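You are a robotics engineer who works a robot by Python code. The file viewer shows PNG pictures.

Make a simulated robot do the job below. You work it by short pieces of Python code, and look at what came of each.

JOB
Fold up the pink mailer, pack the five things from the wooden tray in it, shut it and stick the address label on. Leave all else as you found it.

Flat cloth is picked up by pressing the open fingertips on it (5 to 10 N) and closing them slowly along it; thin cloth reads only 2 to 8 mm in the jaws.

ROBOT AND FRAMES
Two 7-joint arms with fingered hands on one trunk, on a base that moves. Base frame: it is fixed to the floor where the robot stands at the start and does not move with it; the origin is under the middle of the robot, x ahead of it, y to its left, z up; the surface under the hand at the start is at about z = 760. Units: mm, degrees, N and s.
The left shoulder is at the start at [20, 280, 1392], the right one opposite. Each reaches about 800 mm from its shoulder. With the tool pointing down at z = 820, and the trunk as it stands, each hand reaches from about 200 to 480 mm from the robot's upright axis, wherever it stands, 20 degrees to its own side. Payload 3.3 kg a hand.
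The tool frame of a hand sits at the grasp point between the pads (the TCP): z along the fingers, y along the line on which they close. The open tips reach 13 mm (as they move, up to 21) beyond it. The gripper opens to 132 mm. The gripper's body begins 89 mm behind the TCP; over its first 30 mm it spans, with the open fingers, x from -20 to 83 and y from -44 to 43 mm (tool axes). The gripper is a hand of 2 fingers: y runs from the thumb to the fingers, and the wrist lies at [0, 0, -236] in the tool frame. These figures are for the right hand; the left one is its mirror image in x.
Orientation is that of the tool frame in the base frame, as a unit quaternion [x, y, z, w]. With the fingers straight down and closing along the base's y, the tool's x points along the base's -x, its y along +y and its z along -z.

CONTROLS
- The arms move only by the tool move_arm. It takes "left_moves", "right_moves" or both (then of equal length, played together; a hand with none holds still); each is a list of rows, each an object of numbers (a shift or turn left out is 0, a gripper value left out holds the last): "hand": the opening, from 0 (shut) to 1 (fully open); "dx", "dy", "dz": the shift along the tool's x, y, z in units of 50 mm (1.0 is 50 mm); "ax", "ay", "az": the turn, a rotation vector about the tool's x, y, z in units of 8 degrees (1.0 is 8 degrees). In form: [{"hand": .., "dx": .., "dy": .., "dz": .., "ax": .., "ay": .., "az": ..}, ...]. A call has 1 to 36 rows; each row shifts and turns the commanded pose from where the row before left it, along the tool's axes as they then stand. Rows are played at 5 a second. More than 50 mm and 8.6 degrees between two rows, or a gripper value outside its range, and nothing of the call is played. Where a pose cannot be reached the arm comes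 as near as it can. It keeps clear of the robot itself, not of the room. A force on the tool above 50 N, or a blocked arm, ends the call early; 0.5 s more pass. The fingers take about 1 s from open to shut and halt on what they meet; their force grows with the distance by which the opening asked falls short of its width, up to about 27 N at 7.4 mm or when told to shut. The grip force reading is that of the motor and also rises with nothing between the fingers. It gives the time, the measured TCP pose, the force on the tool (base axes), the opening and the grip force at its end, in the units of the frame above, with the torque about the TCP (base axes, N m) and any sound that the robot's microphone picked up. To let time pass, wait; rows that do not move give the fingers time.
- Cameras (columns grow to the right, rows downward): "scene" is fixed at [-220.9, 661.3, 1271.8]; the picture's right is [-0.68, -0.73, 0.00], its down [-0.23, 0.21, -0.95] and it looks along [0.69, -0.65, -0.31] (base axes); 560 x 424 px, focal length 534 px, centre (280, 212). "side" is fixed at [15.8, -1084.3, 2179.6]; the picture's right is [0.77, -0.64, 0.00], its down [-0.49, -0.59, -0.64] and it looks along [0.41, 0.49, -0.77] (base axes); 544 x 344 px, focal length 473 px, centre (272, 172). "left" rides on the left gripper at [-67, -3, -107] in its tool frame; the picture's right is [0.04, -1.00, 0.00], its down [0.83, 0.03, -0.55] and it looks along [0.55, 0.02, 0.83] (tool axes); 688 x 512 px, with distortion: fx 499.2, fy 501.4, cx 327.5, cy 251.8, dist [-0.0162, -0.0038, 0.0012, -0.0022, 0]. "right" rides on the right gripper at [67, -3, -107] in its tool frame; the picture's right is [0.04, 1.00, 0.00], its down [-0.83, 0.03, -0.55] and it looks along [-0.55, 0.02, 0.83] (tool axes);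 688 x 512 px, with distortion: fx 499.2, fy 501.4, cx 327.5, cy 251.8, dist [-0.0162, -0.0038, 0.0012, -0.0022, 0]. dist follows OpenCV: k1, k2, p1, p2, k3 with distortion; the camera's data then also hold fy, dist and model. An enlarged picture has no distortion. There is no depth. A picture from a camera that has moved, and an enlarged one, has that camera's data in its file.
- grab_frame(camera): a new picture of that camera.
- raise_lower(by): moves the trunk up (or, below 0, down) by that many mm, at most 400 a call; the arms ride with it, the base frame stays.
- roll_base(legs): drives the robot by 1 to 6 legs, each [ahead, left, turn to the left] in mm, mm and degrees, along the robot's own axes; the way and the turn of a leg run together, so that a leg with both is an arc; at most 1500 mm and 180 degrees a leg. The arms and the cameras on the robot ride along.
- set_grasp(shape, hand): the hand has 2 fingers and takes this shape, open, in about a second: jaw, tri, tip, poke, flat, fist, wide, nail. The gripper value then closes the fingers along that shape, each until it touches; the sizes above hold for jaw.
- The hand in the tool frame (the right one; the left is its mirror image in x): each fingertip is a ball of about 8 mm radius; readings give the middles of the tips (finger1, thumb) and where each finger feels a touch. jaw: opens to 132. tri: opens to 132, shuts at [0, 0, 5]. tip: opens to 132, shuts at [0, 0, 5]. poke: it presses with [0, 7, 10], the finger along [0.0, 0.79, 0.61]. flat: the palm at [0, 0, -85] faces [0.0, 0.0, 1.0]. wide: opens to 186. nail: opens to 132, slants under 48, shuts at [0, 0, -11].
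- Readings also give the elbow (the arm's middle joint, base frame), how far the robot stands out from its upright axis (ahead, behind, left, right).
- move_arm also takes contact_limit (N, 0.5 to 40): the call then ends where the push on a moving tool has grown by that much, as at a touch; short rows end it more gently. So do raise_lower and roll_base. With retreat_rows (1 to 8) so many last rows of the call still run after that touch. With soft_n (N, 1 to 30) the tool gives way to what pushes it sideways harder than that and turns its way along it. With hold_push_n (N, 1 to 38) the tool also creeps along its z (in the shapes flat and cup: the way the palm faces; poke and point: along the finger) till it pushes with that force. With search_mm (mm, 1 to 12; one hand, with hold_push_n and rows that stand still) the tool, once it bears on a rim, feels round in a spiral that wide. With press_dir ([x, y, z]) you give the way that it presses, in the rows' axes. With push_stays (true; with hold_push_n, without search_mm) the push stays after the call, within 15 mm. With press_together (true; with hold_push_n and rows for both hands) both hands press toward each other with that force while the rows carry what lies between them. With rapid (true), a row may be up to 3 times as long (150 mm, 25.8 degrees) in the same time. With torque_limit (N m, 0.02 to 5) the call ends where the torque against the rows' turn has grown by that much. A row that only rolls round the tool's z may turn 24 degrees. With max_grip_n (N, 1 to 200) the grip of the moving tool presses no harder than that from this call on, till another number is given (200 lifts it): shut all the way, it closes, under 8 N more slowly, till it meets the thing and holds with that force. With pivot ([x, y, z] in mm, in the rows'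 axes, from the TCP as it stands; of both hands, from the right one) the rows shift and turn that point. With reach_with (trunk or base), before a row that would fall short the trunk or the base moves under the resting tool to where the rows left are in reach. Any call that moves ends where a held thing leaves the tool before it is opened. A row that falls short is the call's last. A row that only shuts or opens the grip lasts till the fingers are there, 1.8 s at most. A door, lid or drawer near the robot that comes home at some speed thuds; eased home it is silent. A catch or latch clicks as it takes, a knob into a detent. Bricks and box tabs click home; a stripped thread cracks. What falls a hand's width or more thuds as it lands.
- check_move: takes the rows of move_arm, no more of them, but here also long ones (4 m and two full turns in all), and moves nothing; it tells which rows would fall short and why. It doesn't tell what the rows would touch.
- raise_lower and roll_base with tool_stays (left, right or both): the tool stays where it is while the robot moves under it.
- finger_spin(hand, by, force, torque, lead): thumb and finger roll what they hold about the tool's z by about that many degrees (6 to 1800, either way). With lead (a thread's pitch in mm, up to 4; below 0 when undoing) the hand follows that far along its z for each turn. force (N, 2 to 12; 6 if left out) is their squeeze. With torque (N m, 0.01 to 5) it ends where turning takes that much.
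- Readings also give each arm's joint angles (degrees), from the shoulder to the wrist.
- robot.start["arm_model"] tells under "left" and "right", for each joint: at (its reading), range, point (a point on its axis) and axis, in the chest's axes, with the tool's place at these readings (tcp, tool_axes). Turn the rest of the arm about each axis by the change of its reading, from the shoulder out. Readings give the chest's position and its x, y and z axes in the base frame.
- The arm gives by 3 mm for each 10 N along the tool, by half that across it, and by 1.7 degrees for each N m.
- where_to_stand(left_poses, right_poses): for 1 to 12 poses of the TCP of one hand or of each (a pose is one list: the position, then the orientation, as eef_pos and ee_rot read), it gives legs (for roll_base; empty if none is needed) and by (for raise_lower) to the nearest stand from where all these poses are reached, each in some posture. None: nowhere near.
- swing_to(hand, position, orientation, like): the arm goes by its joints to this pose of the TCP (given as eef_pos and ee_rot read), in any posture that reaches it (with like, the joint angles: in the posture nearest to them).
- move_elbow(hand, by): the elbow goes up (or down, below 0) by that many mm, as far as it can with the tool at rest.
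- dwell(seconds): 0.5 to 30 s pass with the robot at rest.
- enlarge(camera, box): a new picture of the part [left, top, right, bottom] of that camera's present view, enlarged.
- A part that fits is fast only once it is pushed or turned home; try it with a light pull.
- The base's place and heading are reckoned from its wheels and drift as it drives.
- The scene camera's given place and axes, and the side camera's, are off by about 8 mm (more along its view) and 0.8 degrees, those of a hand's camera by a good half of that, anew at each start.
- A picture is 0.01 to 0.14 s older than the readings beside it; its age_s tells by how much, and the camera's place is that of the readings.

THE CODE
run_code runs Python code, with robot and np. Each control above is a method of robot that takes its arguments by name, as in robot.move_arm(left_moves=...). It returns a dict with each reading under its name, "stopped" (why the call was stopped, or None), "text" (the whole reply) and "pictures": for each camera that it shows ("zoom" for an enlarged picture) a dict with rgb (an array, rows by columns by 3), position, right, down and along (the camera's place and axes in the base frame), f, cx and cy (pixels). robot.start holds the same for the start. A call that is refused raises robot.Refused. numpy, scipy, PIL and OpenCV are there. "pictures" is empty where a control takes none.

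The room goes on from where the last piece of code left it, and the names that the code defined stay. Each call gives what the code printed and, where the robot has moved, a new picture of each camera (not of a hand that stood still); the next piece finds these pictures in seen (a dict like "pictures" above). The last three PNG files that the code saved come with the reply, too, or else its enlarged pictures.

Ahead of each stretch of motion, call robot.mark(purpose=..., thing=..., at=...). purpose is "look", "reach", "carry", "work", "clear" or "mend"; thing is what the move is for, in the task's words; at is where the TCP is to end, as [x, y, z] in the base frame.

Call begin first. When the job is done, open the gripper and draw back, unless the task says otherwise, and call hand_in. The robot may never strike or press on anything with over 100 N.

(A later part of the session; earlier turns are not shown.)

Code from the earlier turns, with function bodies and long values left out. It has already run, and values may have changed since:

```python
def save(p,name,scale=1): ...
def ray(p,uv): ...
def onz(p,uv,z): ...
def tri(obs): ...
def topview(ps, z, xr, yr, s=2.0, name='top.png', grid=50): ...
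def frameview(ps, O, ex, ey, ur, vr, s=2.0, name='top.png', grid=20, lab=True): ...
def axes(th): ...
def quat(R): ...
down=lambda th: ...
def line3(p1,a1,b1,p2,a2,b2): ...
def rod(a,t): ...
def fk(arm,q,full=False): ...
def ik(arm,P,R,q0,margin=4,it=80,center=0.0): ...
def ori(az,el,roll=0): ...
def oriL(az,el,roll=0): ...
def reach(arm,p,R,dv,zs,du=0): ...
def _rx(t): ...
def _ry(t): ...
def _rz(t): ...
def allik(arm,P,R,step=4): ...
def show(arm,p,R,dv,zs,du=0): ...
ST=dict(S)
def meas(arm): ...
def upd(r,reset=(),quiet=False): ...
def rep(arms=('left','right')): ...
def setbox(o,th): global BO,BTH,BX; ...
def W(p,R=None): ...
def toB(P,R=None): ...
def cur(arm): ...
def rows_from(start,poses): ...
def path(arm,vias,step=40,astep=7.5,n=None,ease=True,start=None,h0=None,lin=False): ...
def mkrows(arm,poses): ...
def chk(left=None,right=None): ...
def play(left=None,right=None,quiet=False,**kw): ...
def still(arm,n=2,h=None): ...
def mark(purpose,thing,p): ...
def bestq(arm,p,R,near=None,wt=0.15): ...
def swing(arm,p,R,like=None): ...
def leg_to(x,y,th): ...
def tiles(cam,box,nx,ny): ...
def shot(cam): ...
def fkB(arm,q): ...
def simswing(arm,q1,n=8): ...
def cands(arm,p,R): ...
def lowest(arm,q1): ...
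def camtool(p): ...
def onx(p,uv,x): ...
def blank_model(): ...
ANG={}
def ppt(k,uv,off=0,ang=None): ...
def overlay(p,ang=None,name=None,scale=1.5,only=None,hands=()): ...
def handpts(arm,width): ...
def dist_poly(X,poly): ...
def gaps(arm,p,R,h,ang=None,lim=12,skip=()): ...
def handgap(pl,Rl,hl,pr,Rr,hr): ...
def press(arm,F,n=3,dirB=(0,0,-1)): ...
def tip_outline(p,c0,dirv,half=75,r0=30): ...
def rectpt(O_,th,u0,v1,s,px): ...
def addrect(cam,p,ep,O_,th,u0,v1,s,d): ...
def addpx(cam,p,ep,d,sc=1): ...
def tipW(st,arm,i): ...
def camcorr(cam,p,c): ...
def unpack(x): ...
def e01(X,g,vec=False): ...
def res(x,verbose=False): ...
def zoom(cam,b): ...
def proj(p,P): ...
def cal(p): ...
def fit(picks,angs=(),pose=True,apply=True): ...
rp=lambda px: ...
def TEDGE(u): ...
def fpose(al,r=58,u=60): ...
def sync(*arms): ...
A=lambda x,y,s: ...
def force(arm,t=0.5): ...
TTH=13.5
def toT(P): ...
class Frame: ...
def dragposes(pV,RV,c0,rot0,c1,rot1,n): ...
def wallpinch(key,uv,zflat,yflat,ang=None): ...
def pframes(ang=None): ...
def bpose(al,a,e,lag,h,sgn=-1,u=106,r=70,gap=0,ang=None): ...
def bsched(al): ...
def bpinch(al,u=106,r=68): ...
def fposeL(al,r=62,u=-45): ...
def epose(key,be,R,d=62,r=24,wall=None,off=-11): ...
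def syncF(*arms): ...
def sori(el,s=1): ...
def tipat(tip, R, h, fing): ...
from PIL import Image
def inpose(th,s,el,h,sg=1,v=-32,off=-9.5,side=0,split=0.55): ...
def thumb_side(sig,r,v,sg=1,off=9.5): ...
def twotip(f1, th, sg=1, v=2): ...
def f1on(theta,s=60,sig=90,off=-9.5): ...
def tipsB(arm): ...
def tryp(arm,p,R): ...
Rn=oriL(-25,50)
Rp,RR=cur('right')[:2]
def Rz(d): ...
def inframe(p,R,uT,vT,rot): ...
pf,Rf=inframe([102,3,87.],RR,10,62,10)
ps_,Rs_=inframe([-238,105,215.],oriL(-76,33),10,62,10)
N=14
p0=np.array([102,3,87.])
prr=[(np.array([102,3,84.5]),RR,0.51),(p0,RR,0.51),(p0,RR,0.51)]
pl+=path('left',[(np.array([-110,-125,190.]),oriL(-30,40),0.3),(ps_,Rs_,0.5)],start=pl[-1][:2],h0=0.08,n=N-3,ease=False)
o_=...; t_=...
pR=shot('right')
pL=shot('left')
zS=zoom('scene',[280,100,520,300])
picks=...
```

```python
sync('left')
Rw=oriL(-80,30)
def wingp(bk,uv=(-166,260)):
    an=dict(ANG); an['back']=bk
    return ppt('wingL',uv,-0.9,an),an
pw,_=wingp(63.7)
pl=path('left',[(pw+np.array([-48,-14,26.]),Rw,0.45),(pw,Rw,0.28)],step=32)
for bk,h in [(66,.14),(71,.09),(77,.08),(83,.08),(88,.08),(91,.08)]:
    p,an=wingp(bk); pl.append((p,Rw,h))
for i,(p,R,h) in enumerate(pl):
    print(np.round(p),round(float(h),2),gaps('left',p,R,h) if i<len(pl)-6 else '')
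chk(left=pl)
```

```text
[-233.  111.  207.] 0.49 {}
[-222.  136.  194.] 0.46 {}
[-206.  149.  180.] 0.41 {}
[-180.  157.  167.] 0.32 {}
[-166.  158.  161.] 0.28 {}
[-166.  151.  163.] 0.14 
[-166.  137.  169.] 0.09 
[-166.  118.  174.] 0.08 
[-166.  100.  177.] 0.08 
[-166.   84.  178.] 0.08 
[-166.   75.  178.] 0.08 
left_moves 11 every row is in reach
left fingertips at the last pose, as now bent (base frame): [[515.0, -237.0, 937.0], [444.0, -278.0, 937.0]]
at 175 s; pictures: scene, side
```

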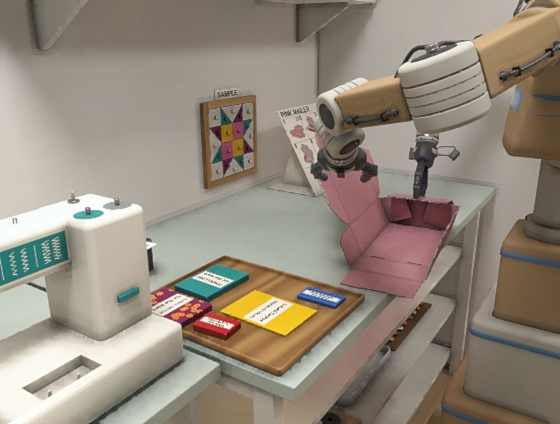

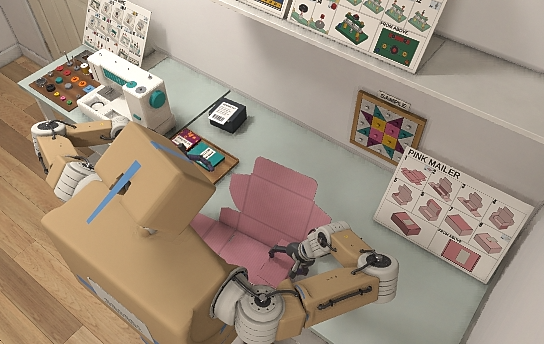

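```python
mark('work','hold the back wall of the pink mailer upright',pl[-1][0])
r=play(left=pl)
rep()
print(ST.get('right_touch'), ST['right_moment'], tipsB('right'))
ANG.update(back=88,beR=92)
pR=shot('right'); pL=shot('left')
overlay(pL,name='o1.png'); overlay(pR,name='o2.png'); zS=zoom('scene',[330,150,490,300]); overlay(zS,name='o3.png',scale=1.8)
```

```text
left joints allow a turn about the tool's z of: [320.0, -40.0]
left t 177.4 box [-164.8   74.7  177.6] cmd-meas [-1.2  0.4 -0. ] ang 0.3 F [ 0.1 -0.4 -0.3] w 10.9 g 13.6 q [ 38  60 -61 108 -33  11 138]
right t 177.4 box [106.1   3.4  86.1] cmd-meas [ 0.6 -1.5  0.9] ang 0.5 F [ 0.1 -0.  -1.1] w 68.7 g 5.3 q [  78   34 -110   98  -42    4   52]
[[-1.3, 42.1, 13.6], [0.0, -37.5, 6.6]] [0.06, 0.03, 0.04] [array([ 67.2,   2.3, 101.8]), array([143. ,   5.2,  61. ])]
at 177 s; pictures: scene, left, side, o1.png, o2.png, o3.png
```

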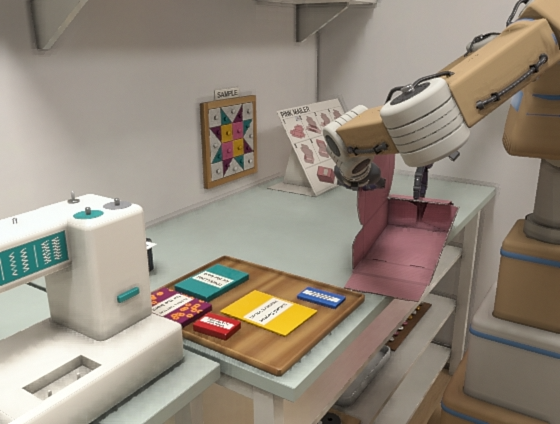

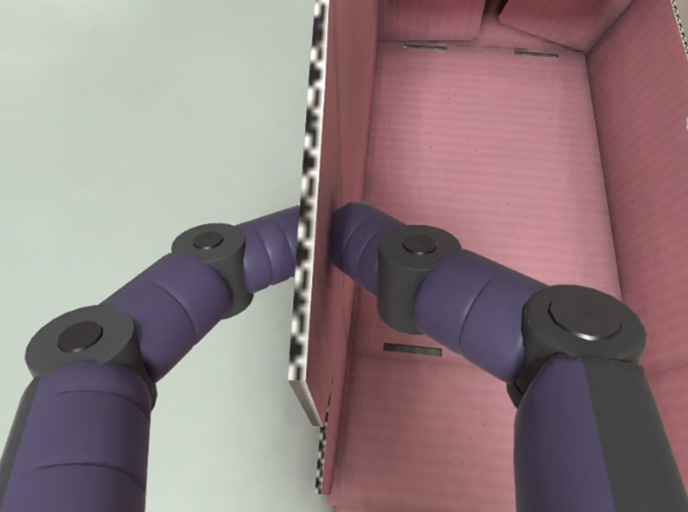

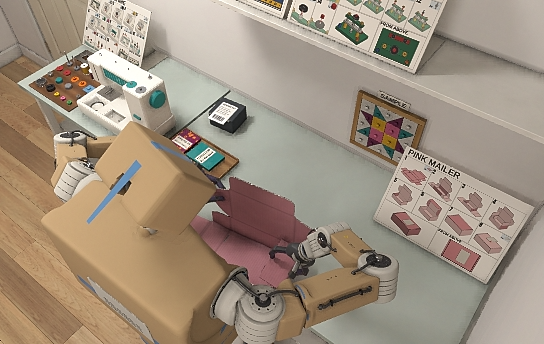

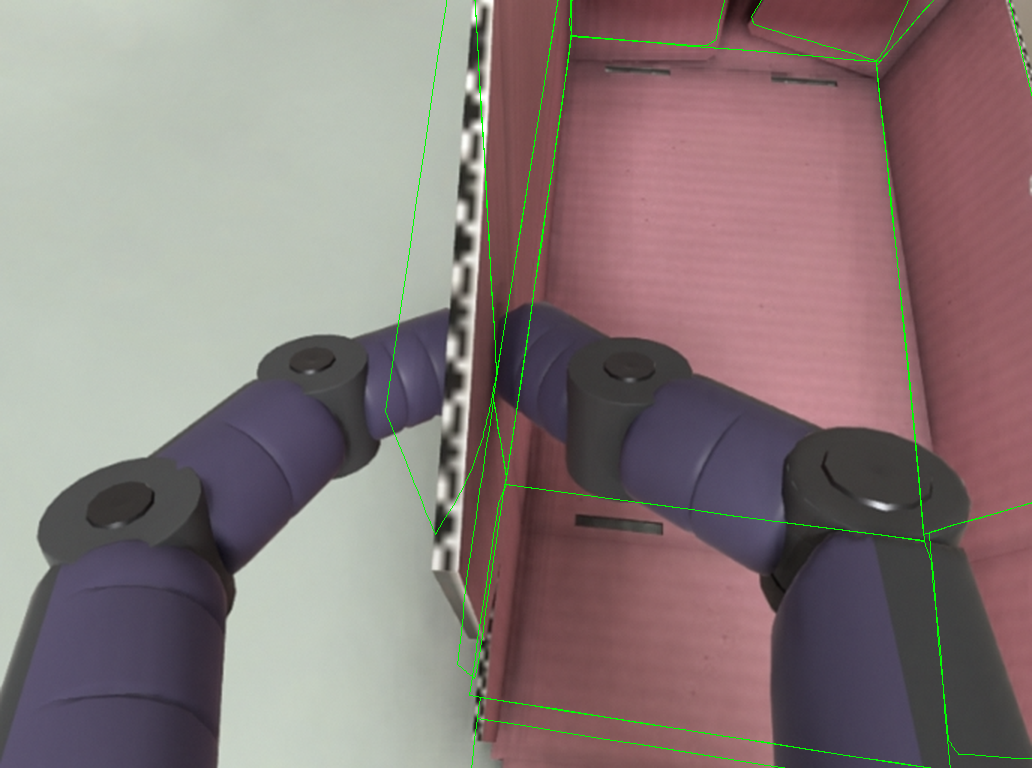

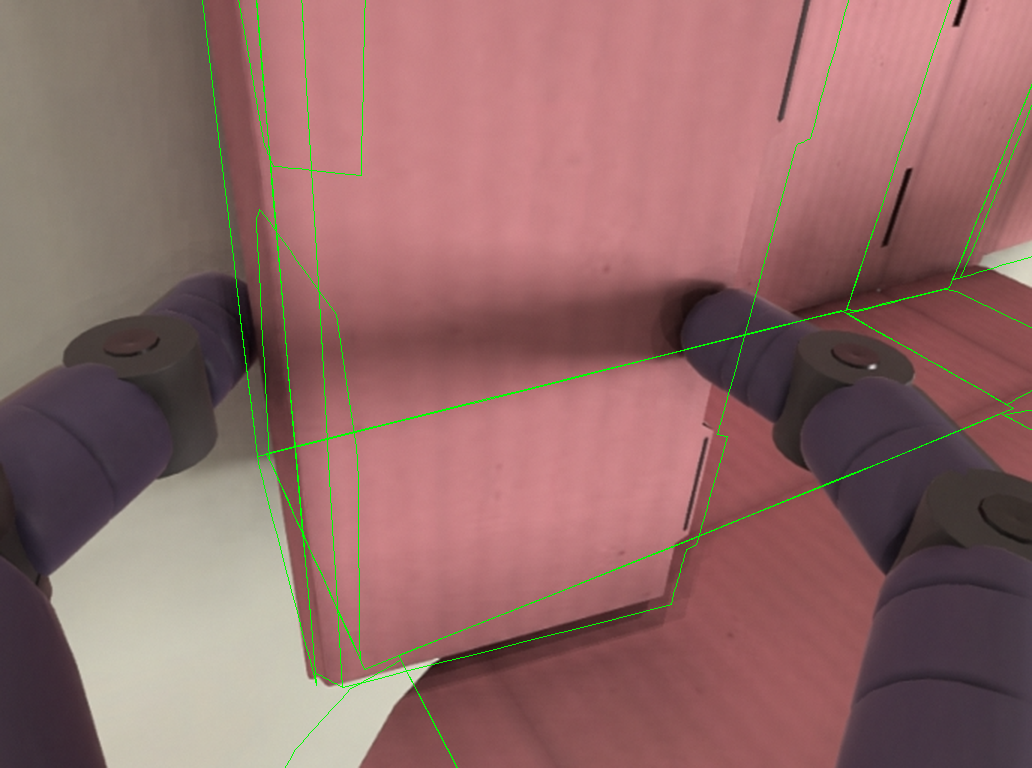

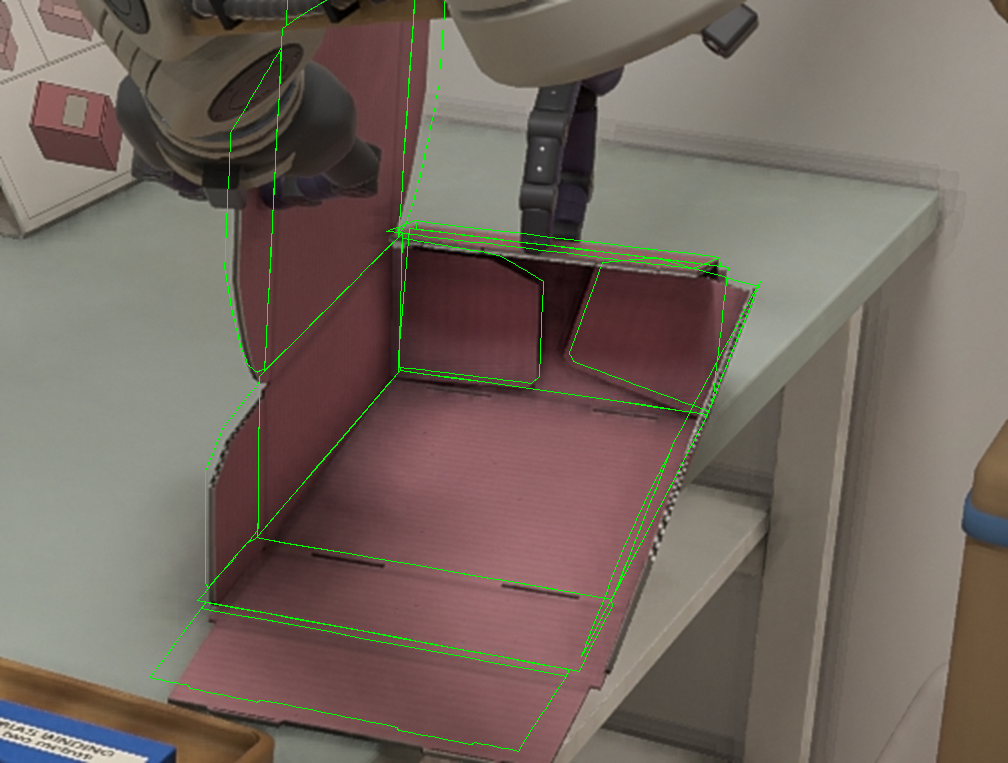

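```python
picks=[(zS,A(169,699,1.8),'inL',(-289.1,76)),(zS,A(209,621,1.8),'sideL',(-207.3,83)),(zS,A(601,686,1.8),'sideL',(-207.3,-83)),(zS,A(752,290,1.8),'front',(125.7,-159.8)),(zS,A(348,560,1.8),'base',(-121.9,43.3)),(zS,A(540,591,1.8),'base',(-121.9,-43.3)),
(pL,A(619,524,1.5),'base',(-121.9,43.3)),(pL,A(638,70,1.5),'base',(121.9,43.3)),(pL,A(804,79,1.5),'base',(121.9,-43.3)),(zS,A(264,384,1.8),'back',(-125.7,159)),(pR,A(662,596,1.5),'inR',(289.1,76),-1.8),(pR,A(309,678,1.5),'sideR',(207.3,83),-1.8),(pR,A(330,685,1.5),'inR',(214.2,79),-1.8)]
fit(picks,angs=('sideR','stripR','inR','front','back'),pose=True,apply=True)
print(toT(BO),BTH-TTH)
overlay(pR,name='o1.png'); overlay(zS,name='o3.png',scale=1.8)
rep(); print(tipsB('right'), np.round(cur('right')[1],2))
```

```text
shift [-14.5  -3.7   2. ] {'sideR': 71.7, 'stripR': 38.7, 'inR': 59.3, 'front': 76.1, 'back': 86.5} res [0.3 1.3 0.2 1.9 0.1 0.3 0.4 0.1 0.7 3.6 0.2 0.8 1.5]
[-9.36172649 60.79937243  0.        ] 9.676299488570447
left t 177.4 box [-147.5   83.6  177.6] cmd-meas [-1.2  0.4 -0. ] ang 0.3 F [ 0.1 -0.4 -0.3] w 10.9 g 13.6 q [ 38  60 -61 108 -33  11 138]
right t 177.4 box [120.8   3.   86.1] cmd-meas [ 0.5 -1.5  0.9] ang 0.5 F [ 0.1 -0.  -1.1] w 68.7 g 5.3 q [  78   34 -110   98  -42    4   52]
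[array([ 81.9,   3.2, 101.8]), array([157.7,   3.5,  61. ])] [[ 0.01 -0.88 -0.48]
 [-1.   -0.   -0.  ]
 [ 0.    0.48 -0.88]]
at 177 s; pictures: o1.png, o3.png
```

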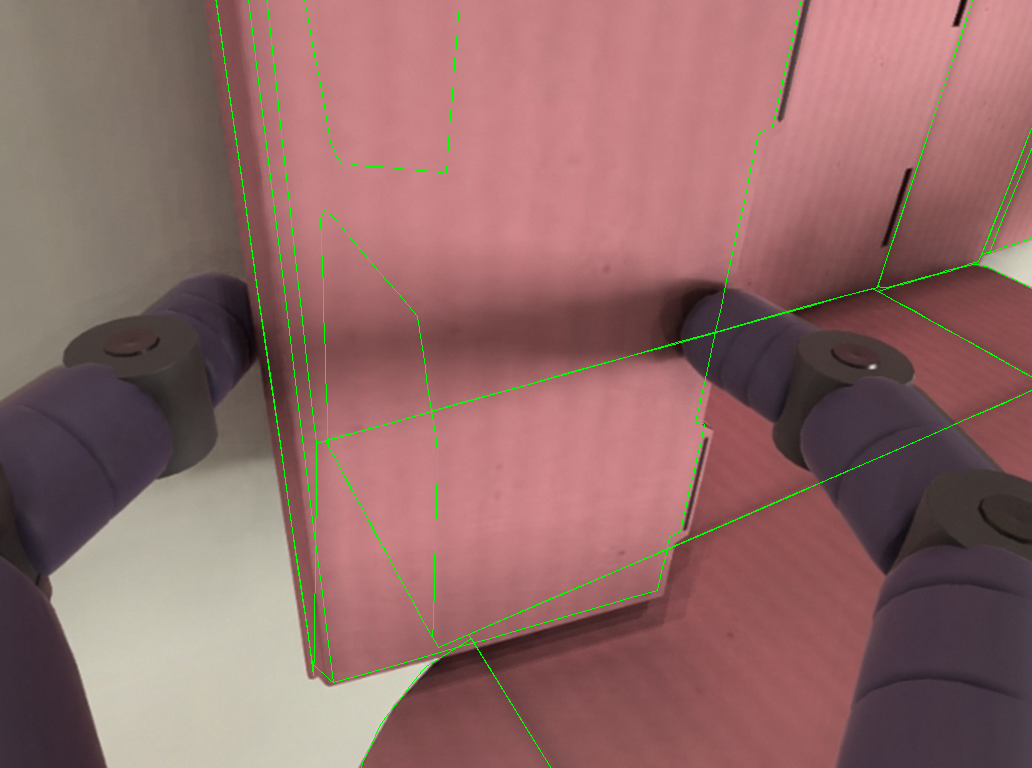

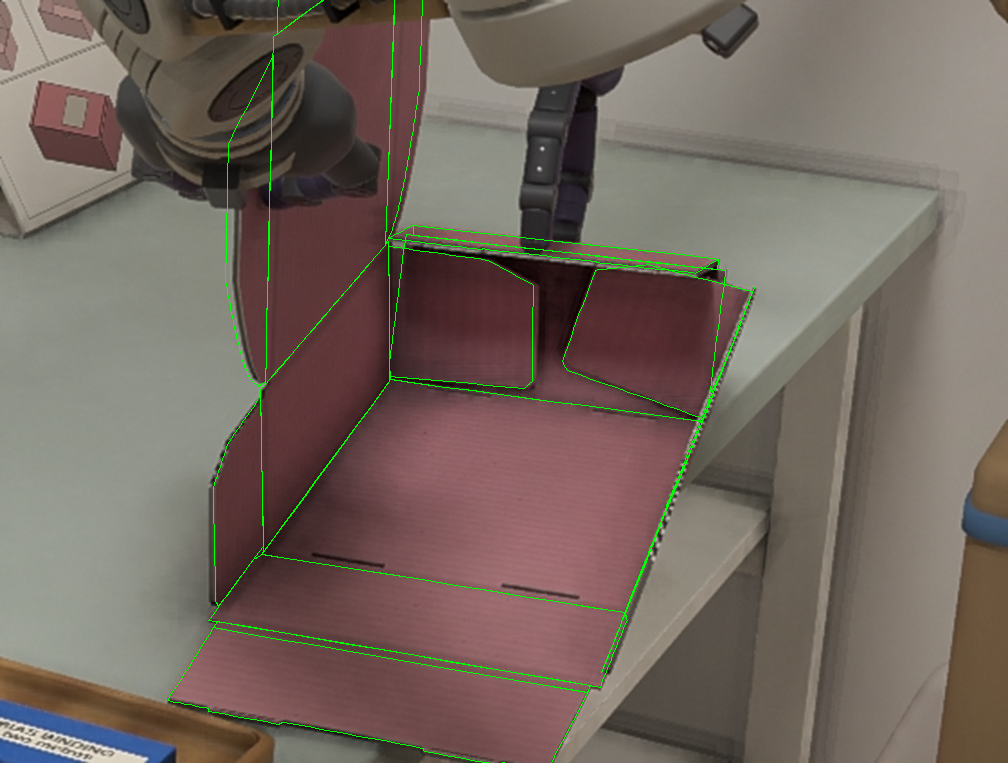

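```python
def f1on(theta,s=60,sig=90,off=-9.8):
    an=dict(ANG); an.update(sideR=sig,stripR=theta*.45,inR=theta*.55)
    q=ppt('inR',(214.2+s,0),off,an); return (q[0],q[2]),an
rl=[]
for sig,th_,s_,r_ in [(77,95,70,66),(83,91,69,65),(89,88,67,62),(90,97,65,57),(90,108,63,52),(90,119,60,47),(90,130,58,42),(90,141,56,38),(90,152,54,34),(90,162,52,32)]:
    f1,an=f1on(th_,s_,sig); t=thumb_side(sig,r_,3,off=9.3)
    p,R,h,el=twotip(f1,(t[0],t[2]),v=3); rl.append((p,R,h))
    print(sig,th_,np.round(f1),np.round(t),np.round(p),round(el),round(h,2),gaps('right',p,R,h,an,skip=('sideR','inR')))
chk(right=rl)
```

```text
77 95 [ 75. 101.] [152.   3.  62.] [116.   3.  86.] 63 0.53 {'stripR': (4.3, 't2.3')}
83 91 [ 67. 100.] [146.   3.  63.] [108.   3.  86.] 65 0.53 {'stripR': (5.3, 't2.4')}
89 88 [59. 96.] [139.   3.  62.] [101.   3.  84.] 67 0.53 {'beR': (7.7, 't2.5'), 'stripR': (7.4, 't2.3')}
90 97 [58. 85.] [138.   3.  57.] [100.   3.  76.] 71 0.51 {'beR': (6.6, 't2.5'), 'stripR': (9.8, 't2.2')}
90 108 [60. 72.] [138.   3.  52.] [100.   3.  67.] 75 0.48 {'beR': (6.5, 't2.5'), 'stripR': (11.8, 't2.1')}
90 119 [66. 61.] [138.   3.  47.] [103.   3.  59.] 79 0.43 {'beR': (6.4, 't2.5')}
90 130 [72. 52.] [138.   3.  42.] [106.   3.  52.] 82 0.38 {'beR': (6.3, 't2.5')}
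90 141 [79. 44.] [138.   3.  38.] [109.   3.  46.] 85 0.32 {'feR': (11.9, 't2.5'), 'beR': (6.3, 't2.5')}
90 152 [88. 37.] [138.   3.  34.] [113.   3.  41.] 86 0.25 {'feR': (11.2, 't2.5'), 'beR': (6.2, 't2.5')}
90 162 [97. 33.] [138.   3.  32.] [117.   3.  38.] 88 0.19 {'feR': (10.9, 't2.5'), 'beR': (6.2, 't2.5')}
right_moves 10 every row is in reach
right fingertips at the last pose, as now bent (base frame): [[492.0, -490.0, 797.0], [526.0, -569.0, 795.0]]
at 177 s; pictures: scene, side
```

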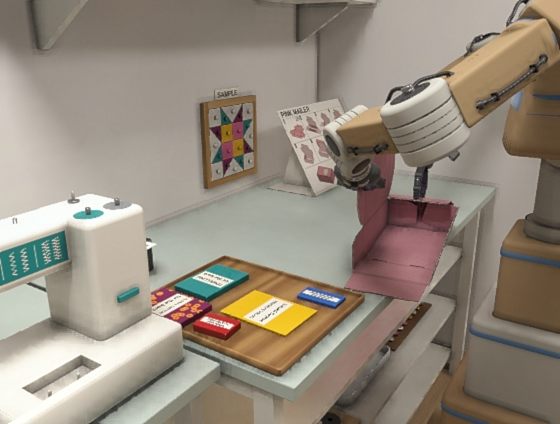

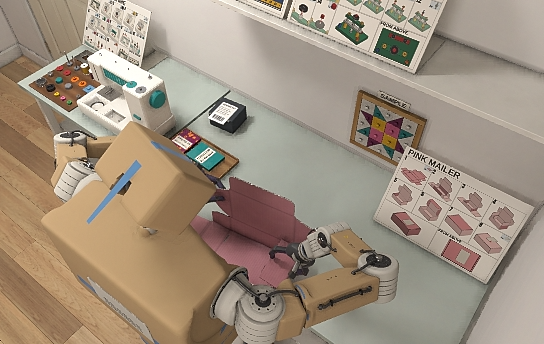

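```python
mark('work','roll the right inner wall of the pink mailer over',rl[5][0])
r=play(left=still('left',1,0.0))
r=play(right=rl[:6])
rep()
print(ST.get('right_touch'), ST['right_moment'], tipsB('right'))
ANG.update(sideR=90,stripR=54,inR=65)
pR=shot('right'); pL=shot('left')
overlay(pL,name='o1.png'); overlay(pR,name='o2.png'); zS=zoom('scene',[330,150,490,300]); overlay(zS,name='o3.png',scale=1.8)
```

```text
left joints allow a turn about the tool's z of: [320.0, -40.0]
right joints allow a turn about the tool's z of: [120.0, -250.0]
left t 179.8 box [-147.7   83.2  177.8] cmd-meas [-1.   0.8 -0.2] ang 0.2 F [-1.   0.4  1.3] w 9.0 g 19.9 q [ 38  60 -61 108 -33  11 138]
right t 179.8 box [99.5  4.5 65.3] cmd-meas [ 3.2 -1.5 -6.2] ang 0.6 F [-1.7 -1.8 20.1] w 62.8 g 15.0 q [  80   16 -112   94  -55   -7   66]
[[0.1, 38.9, 9.6], [-0.3, -33.0, 5.4]] [0.24, 0.14, 0.02] [array([58.8,  5.3, 70.2]), array([136.2,   4.5,  53.4])]
at 180 s; pictures: scene, right, side, o1.png, o2.png, o3.png
```

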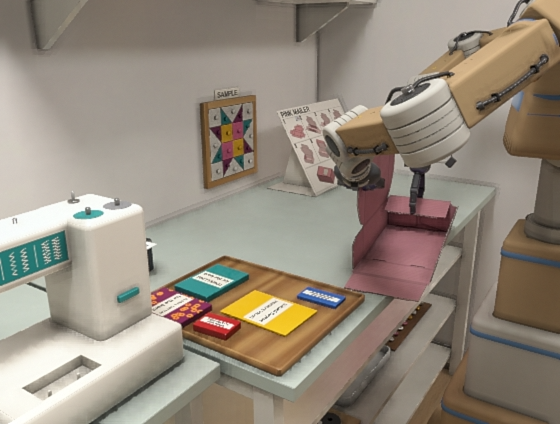

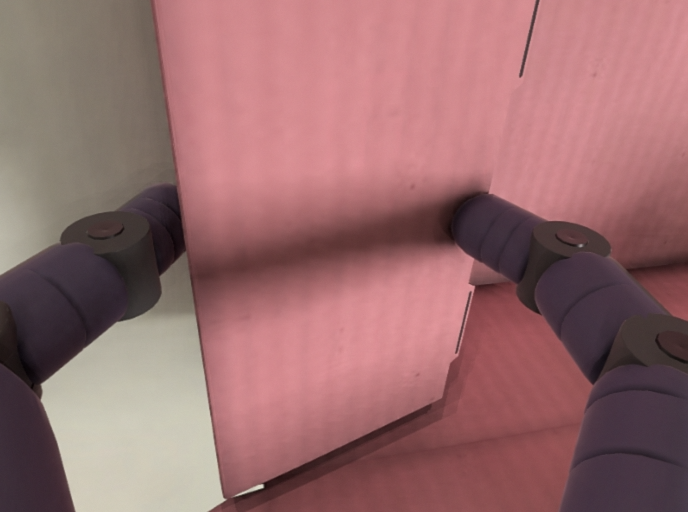

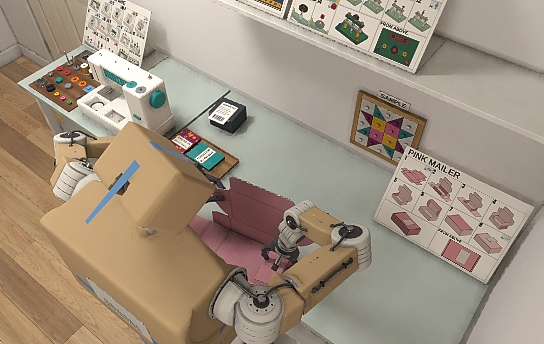

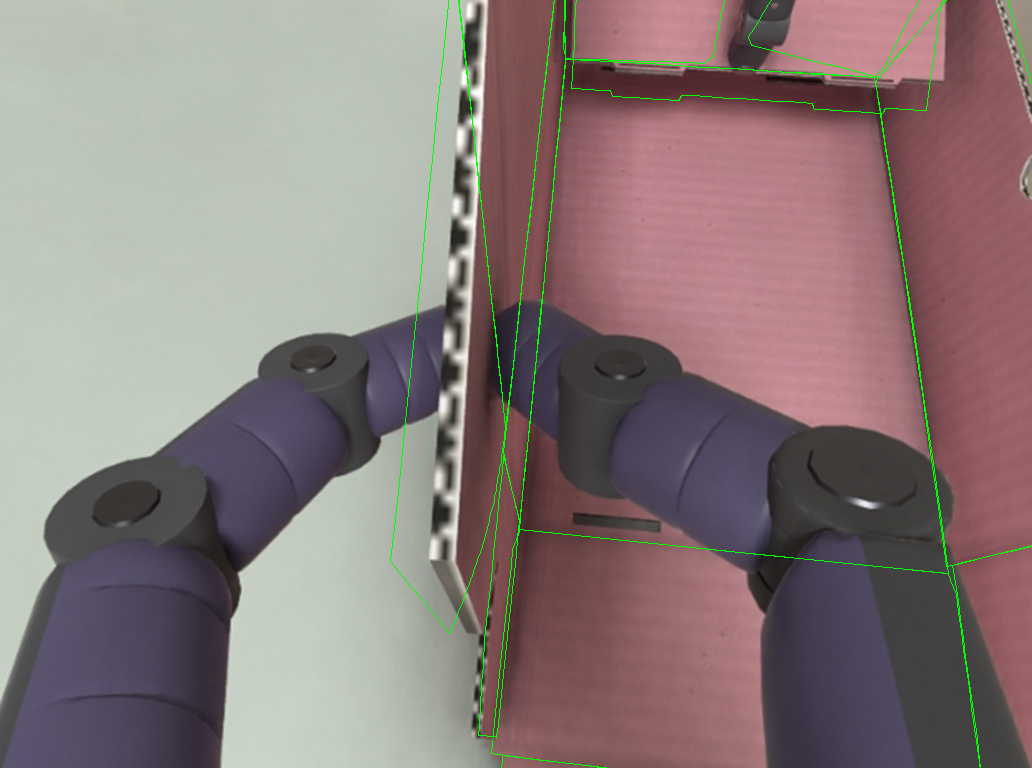

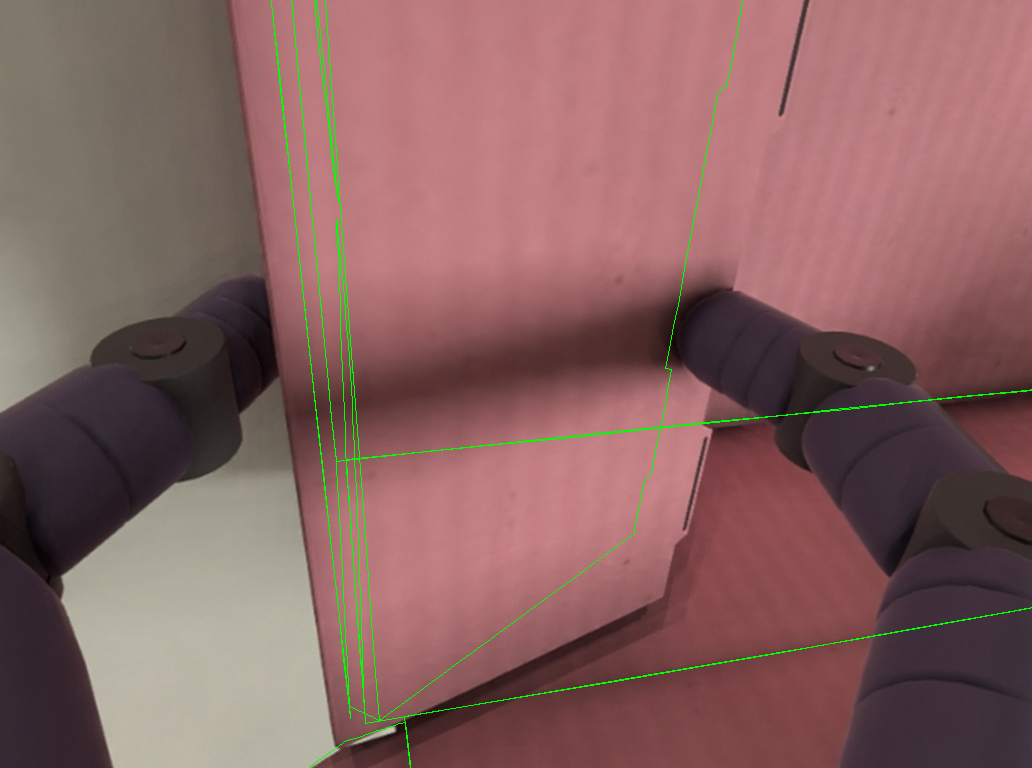

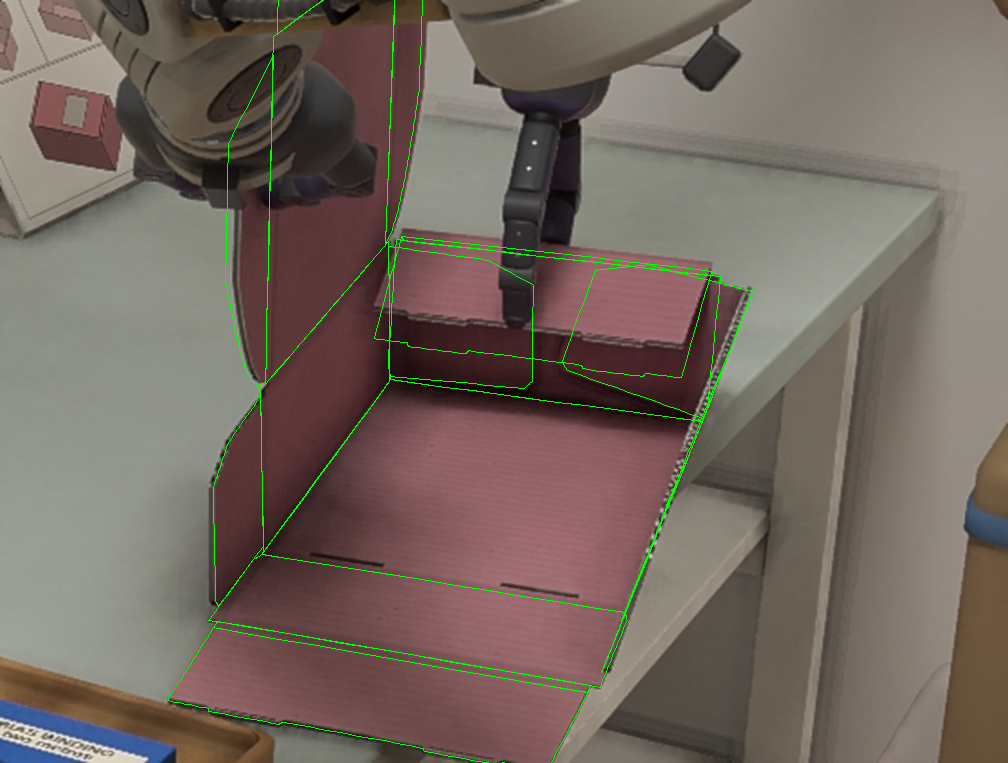

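```python
zS=zoom('scene',[375,180,470,250]); Image.fromarray(np.clip(zS['rgb'].astype(float)*1.5,0,255).astype('uint8')).resize((1120,848),Image.BICUBIC).save('z1.png')
z2=zoom('left',[350,0,688,150]); Image.fromarray(np.clip(z2['rgb'].astype(float)*1.3,0,255).astype('uint8')).save('z2.png')
z3=zoom('side',[245,225,325,290]); Image.fromarray(z3['rgb']).resize((1088,688),Image.BICUBIC).save('z3.png')
```

```text
at 180 s; pictures: z1.png, z2.png, z3.png
```

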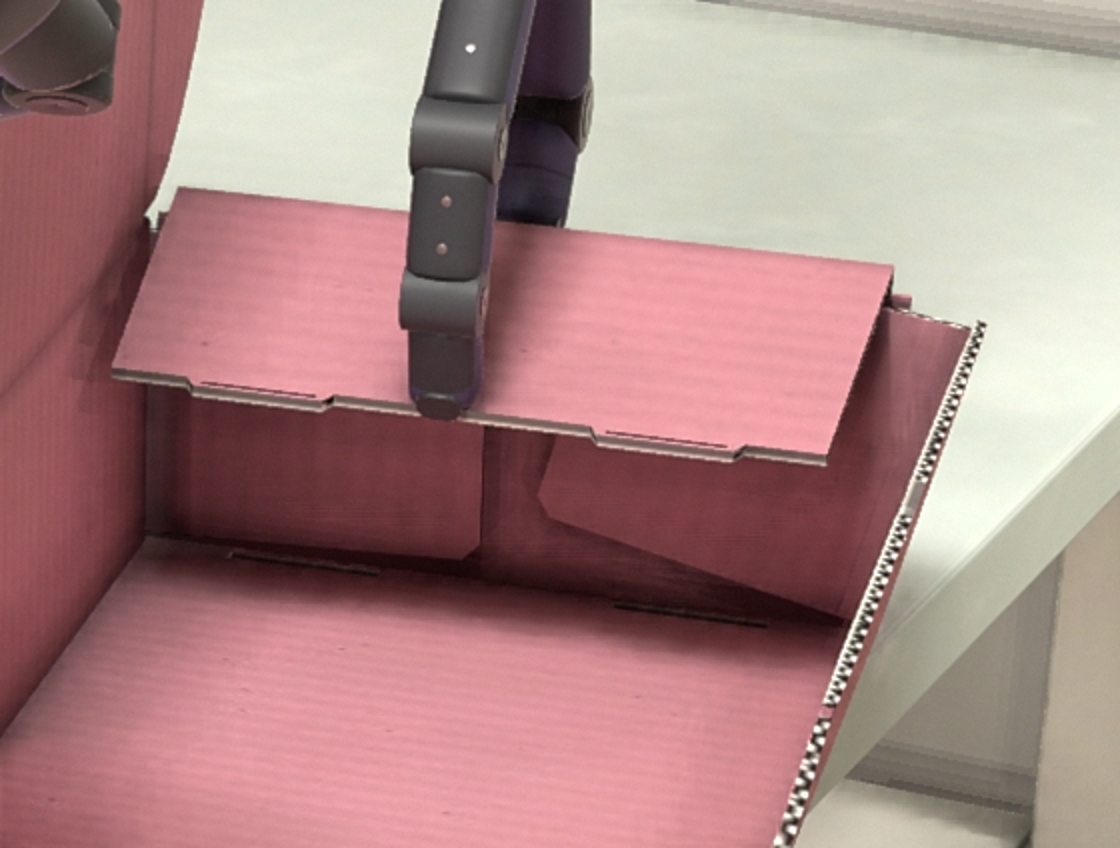

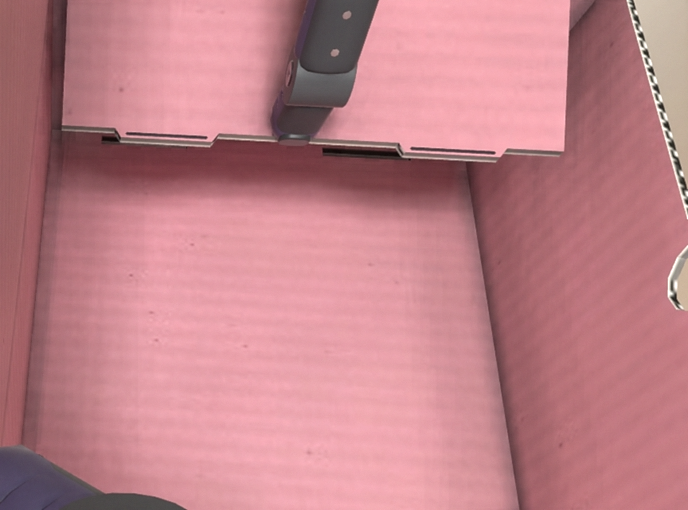

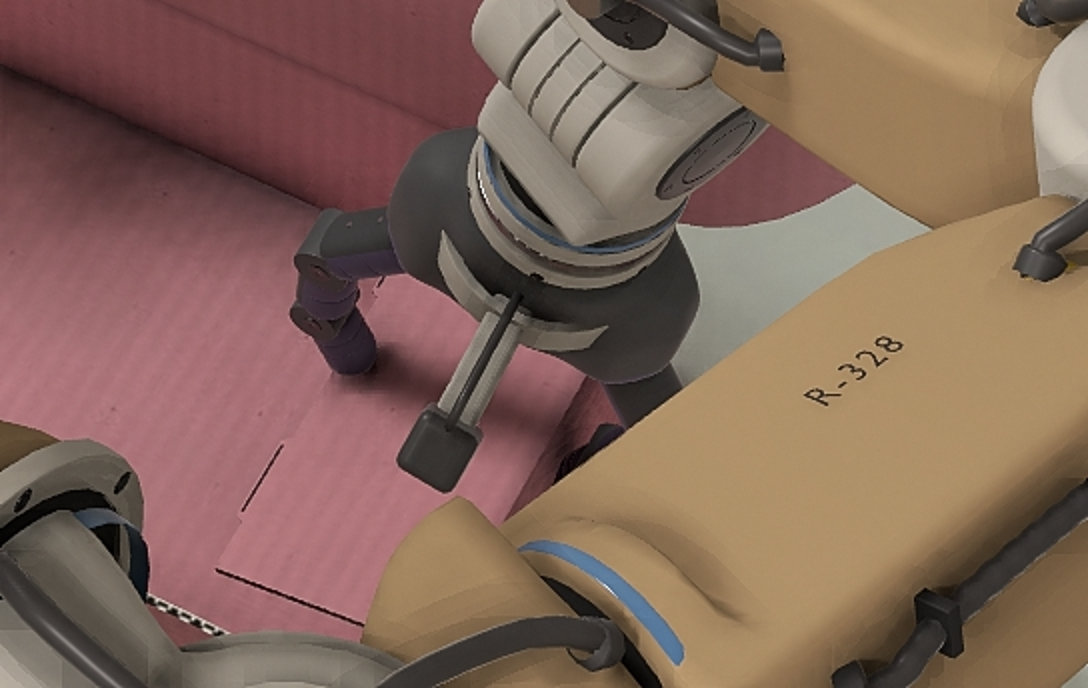

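```python
picks=[(zS,A(179,187,2),'inR',(214.2,79),-1.8),(zS,A(892,266,2),'inR',(214.2,-79),-1.8),(zS,A(112,369,2),'inR',(289.1,76),-1.8),(zS,A(827,455,2),'inR',(289.1,-76),-1.8),(zS,A(911,297,2),'sideR',(207.3,-83),-1),(zS,A(983,323,2),'front',(125.7,-159.8),-1),
(zS,A(547,517,2),'feR',(198,-84)),(zS,A(537,497,2),'feR',(202,-88)),(zS,A(462,558,2),'beR',(198,84)),(zS,A(303,563,2),'base',(121.9,43.3)),(zS,A(691,615,2),'base',(121.9,-43.3)),
(pR,(223,497),'inR',(214.2,79),-1.8),(pR,(442,398),'inR',(289.1,76),-1.8),(z2,(63,127),'inR',(289.1,76),-1.8),(z2,(563,152),'inR',(289.1,-76),-1.8),(z3,A(217,570,2),'inR',(289.1,-76),-1.8)]
ANG.update(stripR=20,inR=85,feR=97,beR=91)
fit(picks,angs=('sideR','stripR','inR','front','feR','back'),pose=True,apply=True)
overlay(zS,name='o1.png',scale=2)
for k,uv in [('feR',(178,-153)),('feR',(202,-141)),('stripR',(207.3,0)),('inR',(214.2,0)),('inR',(289,0))]: print(k,uv,np.round(ppt(k,uv),1))
print(tipsB('right'))
```

```text
shift [ 0.1  2.1 -0.4] {'sideR': 86.2, 'stripR': 46.4, 'inR': 64.1, 'front': 77.5, 'feR': 90.1, 'back': 86.9} res [0.2 0.6 0.6 0.7 1.3 0.5 1.5 1.  1.2 0.2 0.4 2.4 1.1 1.6 0.4 0.9]
feR (178, -153) [125.6 -45.7  80.3]
feR (202, -141) [125.6 -19.7  73.8]
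stripR (207.3, 0) [133.7   0.   77.6]
inR (214.2, 0) [129.1   0.   82.7]
inR (289, 0) [57.4  0.  61.2]
[array([58.6,  3.6, 70.2]), array([136. ,   3.5,  53.4])]
at 180 s; pictures: o1.png
```

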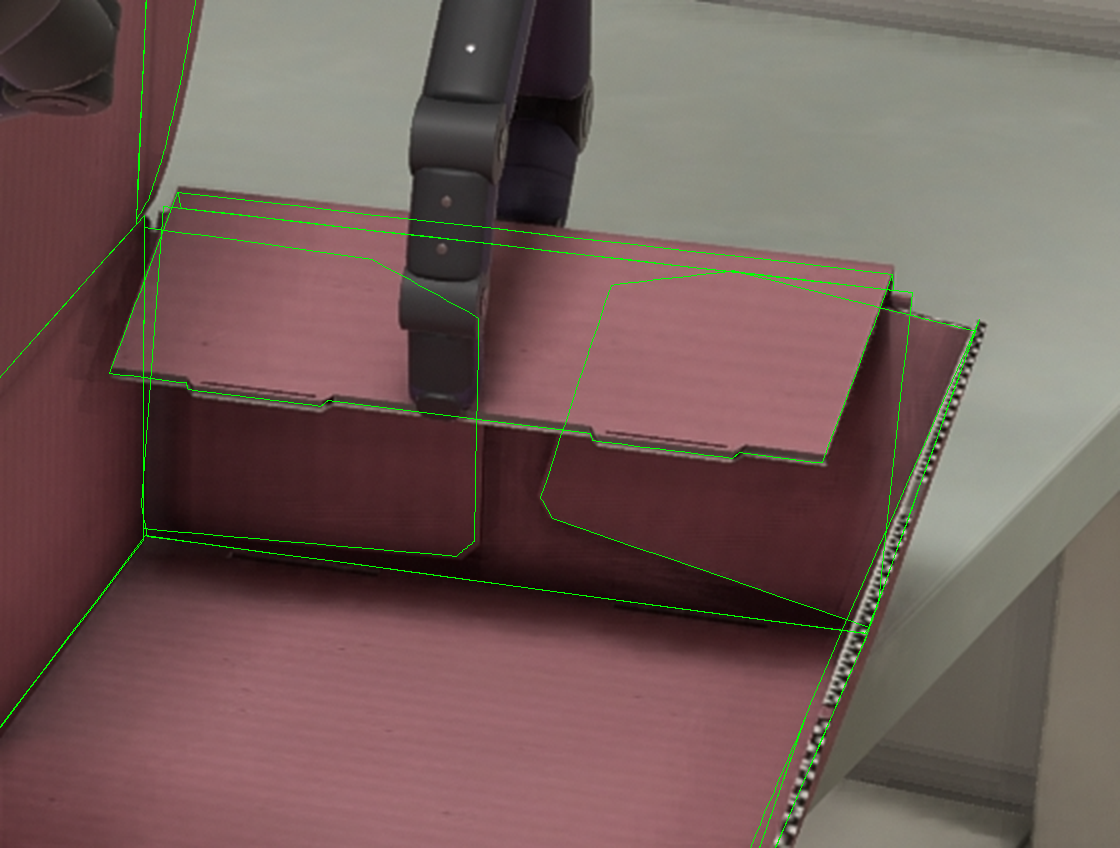

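```python
from scipy.spatial.transform import Rotation as Rot, Slerp
def RQ(yaw,al,t):
    # yaw 0: thumb->finger along -u ; 90: along +v ; al: lean of z toward +u ; t: rise of y
    a=np.radians(yaw); y=np.array([-np.cos(a)*np.cos(np.radians(t)),np.sin(a)*np.cos(np.radians(t)),np.sin(np.radians(t))])
    xh=np.array([-np.sin(a),-np.cos(a),0.]); z=np.cross(xh,y)
    R=np.c_[xh,y,z]
    return rod(y,-np.radians(al))@R
print(np.round(RQ(0,0,11),2),np.round(RQ(90,18,12),2))
ANG.update(sideR=89,stripR=35,inR=60,front=77,feR=91)
q=[]
for f1,t in [((61,80),(138,57)),((68,88),(138,60)),((76,89),(138,62))]:
    p,R,h,el=twotip(f1,t,v=3); q.append((p,R,h)); print(np.round(p),round(el),round(h,2))
F1=np.array([76,2,89.])
for yaw,al,t,h in [(3,0,19,.55),(10,1,17,.68),(18,2,15,.78),(26,3,14,.85),(34,4,13,.88),(42,6,12,.89),(50,8,12,.89),(58,9,12,.89),(66,10,12,.88),(74,11,13,.85),(81,12,14,.78),(87,13,15,.69),(90,14,16,.61)]:
    R=RQ(yaw,al,t); p=tipat(F1,R,h,1); q.append((p,R,h))
    th=p+R@np.array([0,-8.3-66*h,5])
    print(yaw,np.round(p),np.round(th),gaps('right',p,R,h,skip=('inR',)))
for a_,b_ in zip(q[:-1],q[1:]): print(round(np.degrees(Rot.from_matrix(a_[1].T@b_[1]).magnitude()),1),end=' ')
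chk(right=q)
```

```text
[[ 0.   -0.98 -0.19]
 [-1.    0.    0.  ]
 [ 0.    0.19 -0.98]] [[-0.95 -0.    0.31]
 [ 0.06  0.98  0.2 ]
 [-0.3   0.21 -0.93]]
[101.   3.  73.] 73 0.48
[105.   3.  79.] 68 0.45
[109.   3.  80.] 66 0.39
3 [120.  -0.  79.] [160.  -2.  60.] {}
10 [128.  -7.  78.] [176. -16.  58.] {}
18 [132. -16.  78.] [186. -34.  58.] {}
26 [133. -26.  78.] [188. -53.  58.] {}
34 [130. -35.  79.] [183. -70.  59.] {}
42 [125. -43.  80.] [173. -86.  61.] {}
50 [118. -49.  80.] [160. -98.  61.] {}
58 [111. -55.  80.] [ 145. -109.   61.] {'front': (11.8, 't2.2')}
66 [102. -59.  80.] [ 129. -117.   61.] {'front': (9.4, 't2.2'), 'feR': (9.9, 't2.3')}
74 [ 93. -60.  79.] [ 111. -119.   60.] {'front': (11.8, 't2.2')}
81 [ 84. -57.  79.] [  94. -113.   60.] {'front': (6.9, 't2.2')}
87 [ 78. -51.  80.] [  81. -102.   61.] {'front': (-3.0, 't2.5')}
90 [ 75. -46.  80.] [ 76. -91.  62.] {'front': (-8.5, 't2.2')}
5.2 1.7 5.4 7.6 8.6 8.4 8.4 8.7 8.6 8.3 8.3 8.3 7.4 6.4 3.6 right_moves 16 right hand would fall short: row 12, 13, 14, 15, 16 (row 12: joint 5, 7 at its end (1 is at the shoulder); short by 3.0 mm and 2.0 degrees; another posture of the arm reaches the last pose; with reach_with the robot looks for a place from which the rows are in reach)
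right fingertips at the last pose, as now bent (base frame): [[486.0, -494.0, 850.0], [416.0, -523.0, 829.0]]
at 180 s; pictures: scene, side
```

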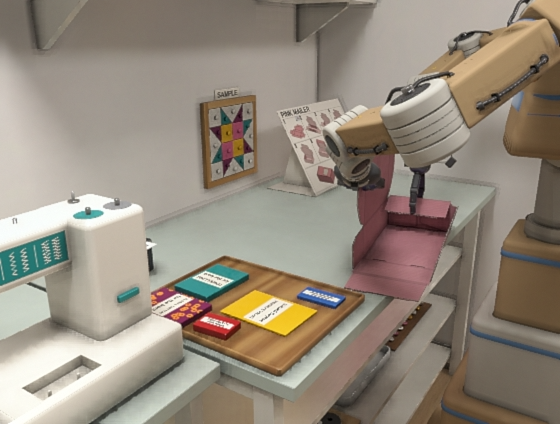

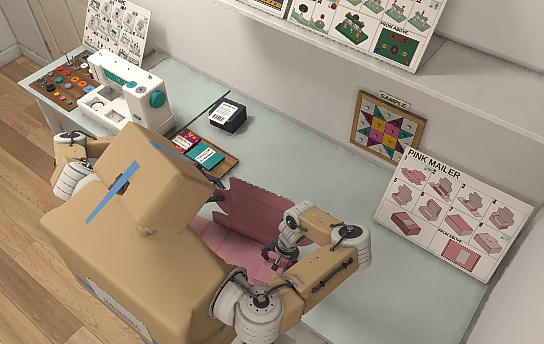

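```python
print([j['range'] for j in robot.start['arm_model']['right']['joints']] if 'joints' in robot.start['arm_model']['right'] else robot.start['arm_model']['right'])
for yaw in (65,75,85):
    for al in (-15,-5,5):
        for t,f in ((15,(76,2,89)),(5,(92,2,52))):
            R=RQ(yaw,al,t); p=tipat(np.array(f,float),R,0.62,1)
            print(yaw,al,t,tryp('right',p,R))
```

```text
{'at': [15.21, 0.01, 6.89, 98.79, -4.38, -113.79, -92.65], 'range': [[-66.0, 170.0], [-23.0, 147.0], [-147.0, 147.0], [2.0, 144.0], [-84.0, 84.0], [-115.0, 115.0], [-172.0, 172.0]], 'point': [[16.0, -215.8, 0.7], [16.0, -281.8, 0.6], [39.2, -281.7, -83.6], [120.3, -285.0, -272.7], [311.2, -309.0, -217.9], [375.7, -312.1, -188.9], [376.0, -312.0, -243.9]], 'axis': [[0.0, -1.0, -0.0012], [-0.9642, 0.0003, -0.2651], [0.2651, 0.0009, -0.9642], [-0.1157, -0.9927, -0.0328], [0.4084, -0.0175, -0.9127], [-0.0462, -0.9989, -0.0016], [0.0059, 0.0013, -1.0]], 'slides': [False, False, False, False, False, False, False], 'tcp': [377.1, -311.7, -425.3], 'tool_axes': [[-1.0, 0.0, -0.0059], [0.0, 1.0, 0.0013], [0.0059, 0.0013, -1.0]]}
65 -15 15 (array([  74.,   30., -107.,  114.,  -49.,  -22.,  128.]), 30)
65 -15 5 (array([  76.,   25., -110.,  102.,  -52.,  -10.,  128.]), 32)
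65 -5 15 (array([  85.,   17., -120.,  117.,  -50.,  -30.,  148.]), 24)
65 -5 5 (array([  84.,   14., -122.,  105.,  -52.,  -16.,  144.]), 25)
65 5 15 (array([   3.,    8.,  -44.,  119.,    0., -101.,   12.]), 14)
65 5 5 (array([  83.,    4., -121.,  104.,  -64.,  -22.,  156.]), 16)
75 -15 15 (array([  70.,   29., -103.,  117.,  -54.,  -30.,  140.]), 27)
75 -15 5 (array([  75.,   25., -111.,  105.,  -51.,  -15.,  140.]), 32)
75 -5 15 (array([  -5.,   -2.,  -28.,  119.,   -5., -100.,    8.]), 15)
75 -5 5 (array([  76.,   16., -110.,  105.,  -63.,  -22.,  152.]), 20)
75 5 15 (array([   8.,   10.,  -51.,  117.,    2., -103.,   28.]), 12)
75 5 5 (array([   6.,    2.,  -40.,  108.,   -3., -107.,   20.]), 8)
85 -15 15 (array([ 62.,  27., -93., 118., -65., -39., 152.]), 19)
85 -15 5 (array([  67.,   26., -100.,  107.,  -59.,  -24.,  148.]), 24)
85 -5 15 (array([  -1.,    4.,  -39.,  119.,    2., -100.,   24.]), 15)
85 -5 5 (array([  -1.,   -4.,  -28.,  109.,   -2., -104.,   16.]), 11)
85 5 15 (array([  11.,    8.,  -55.,  115.,   -2., -106.,   44.]), 9)
85 5 5 (array([   7.,    2.,  -43.,  106.,   -3., -108.,   32.]), 7)
at 180 s; pictures: none, as the robot has not moved
```

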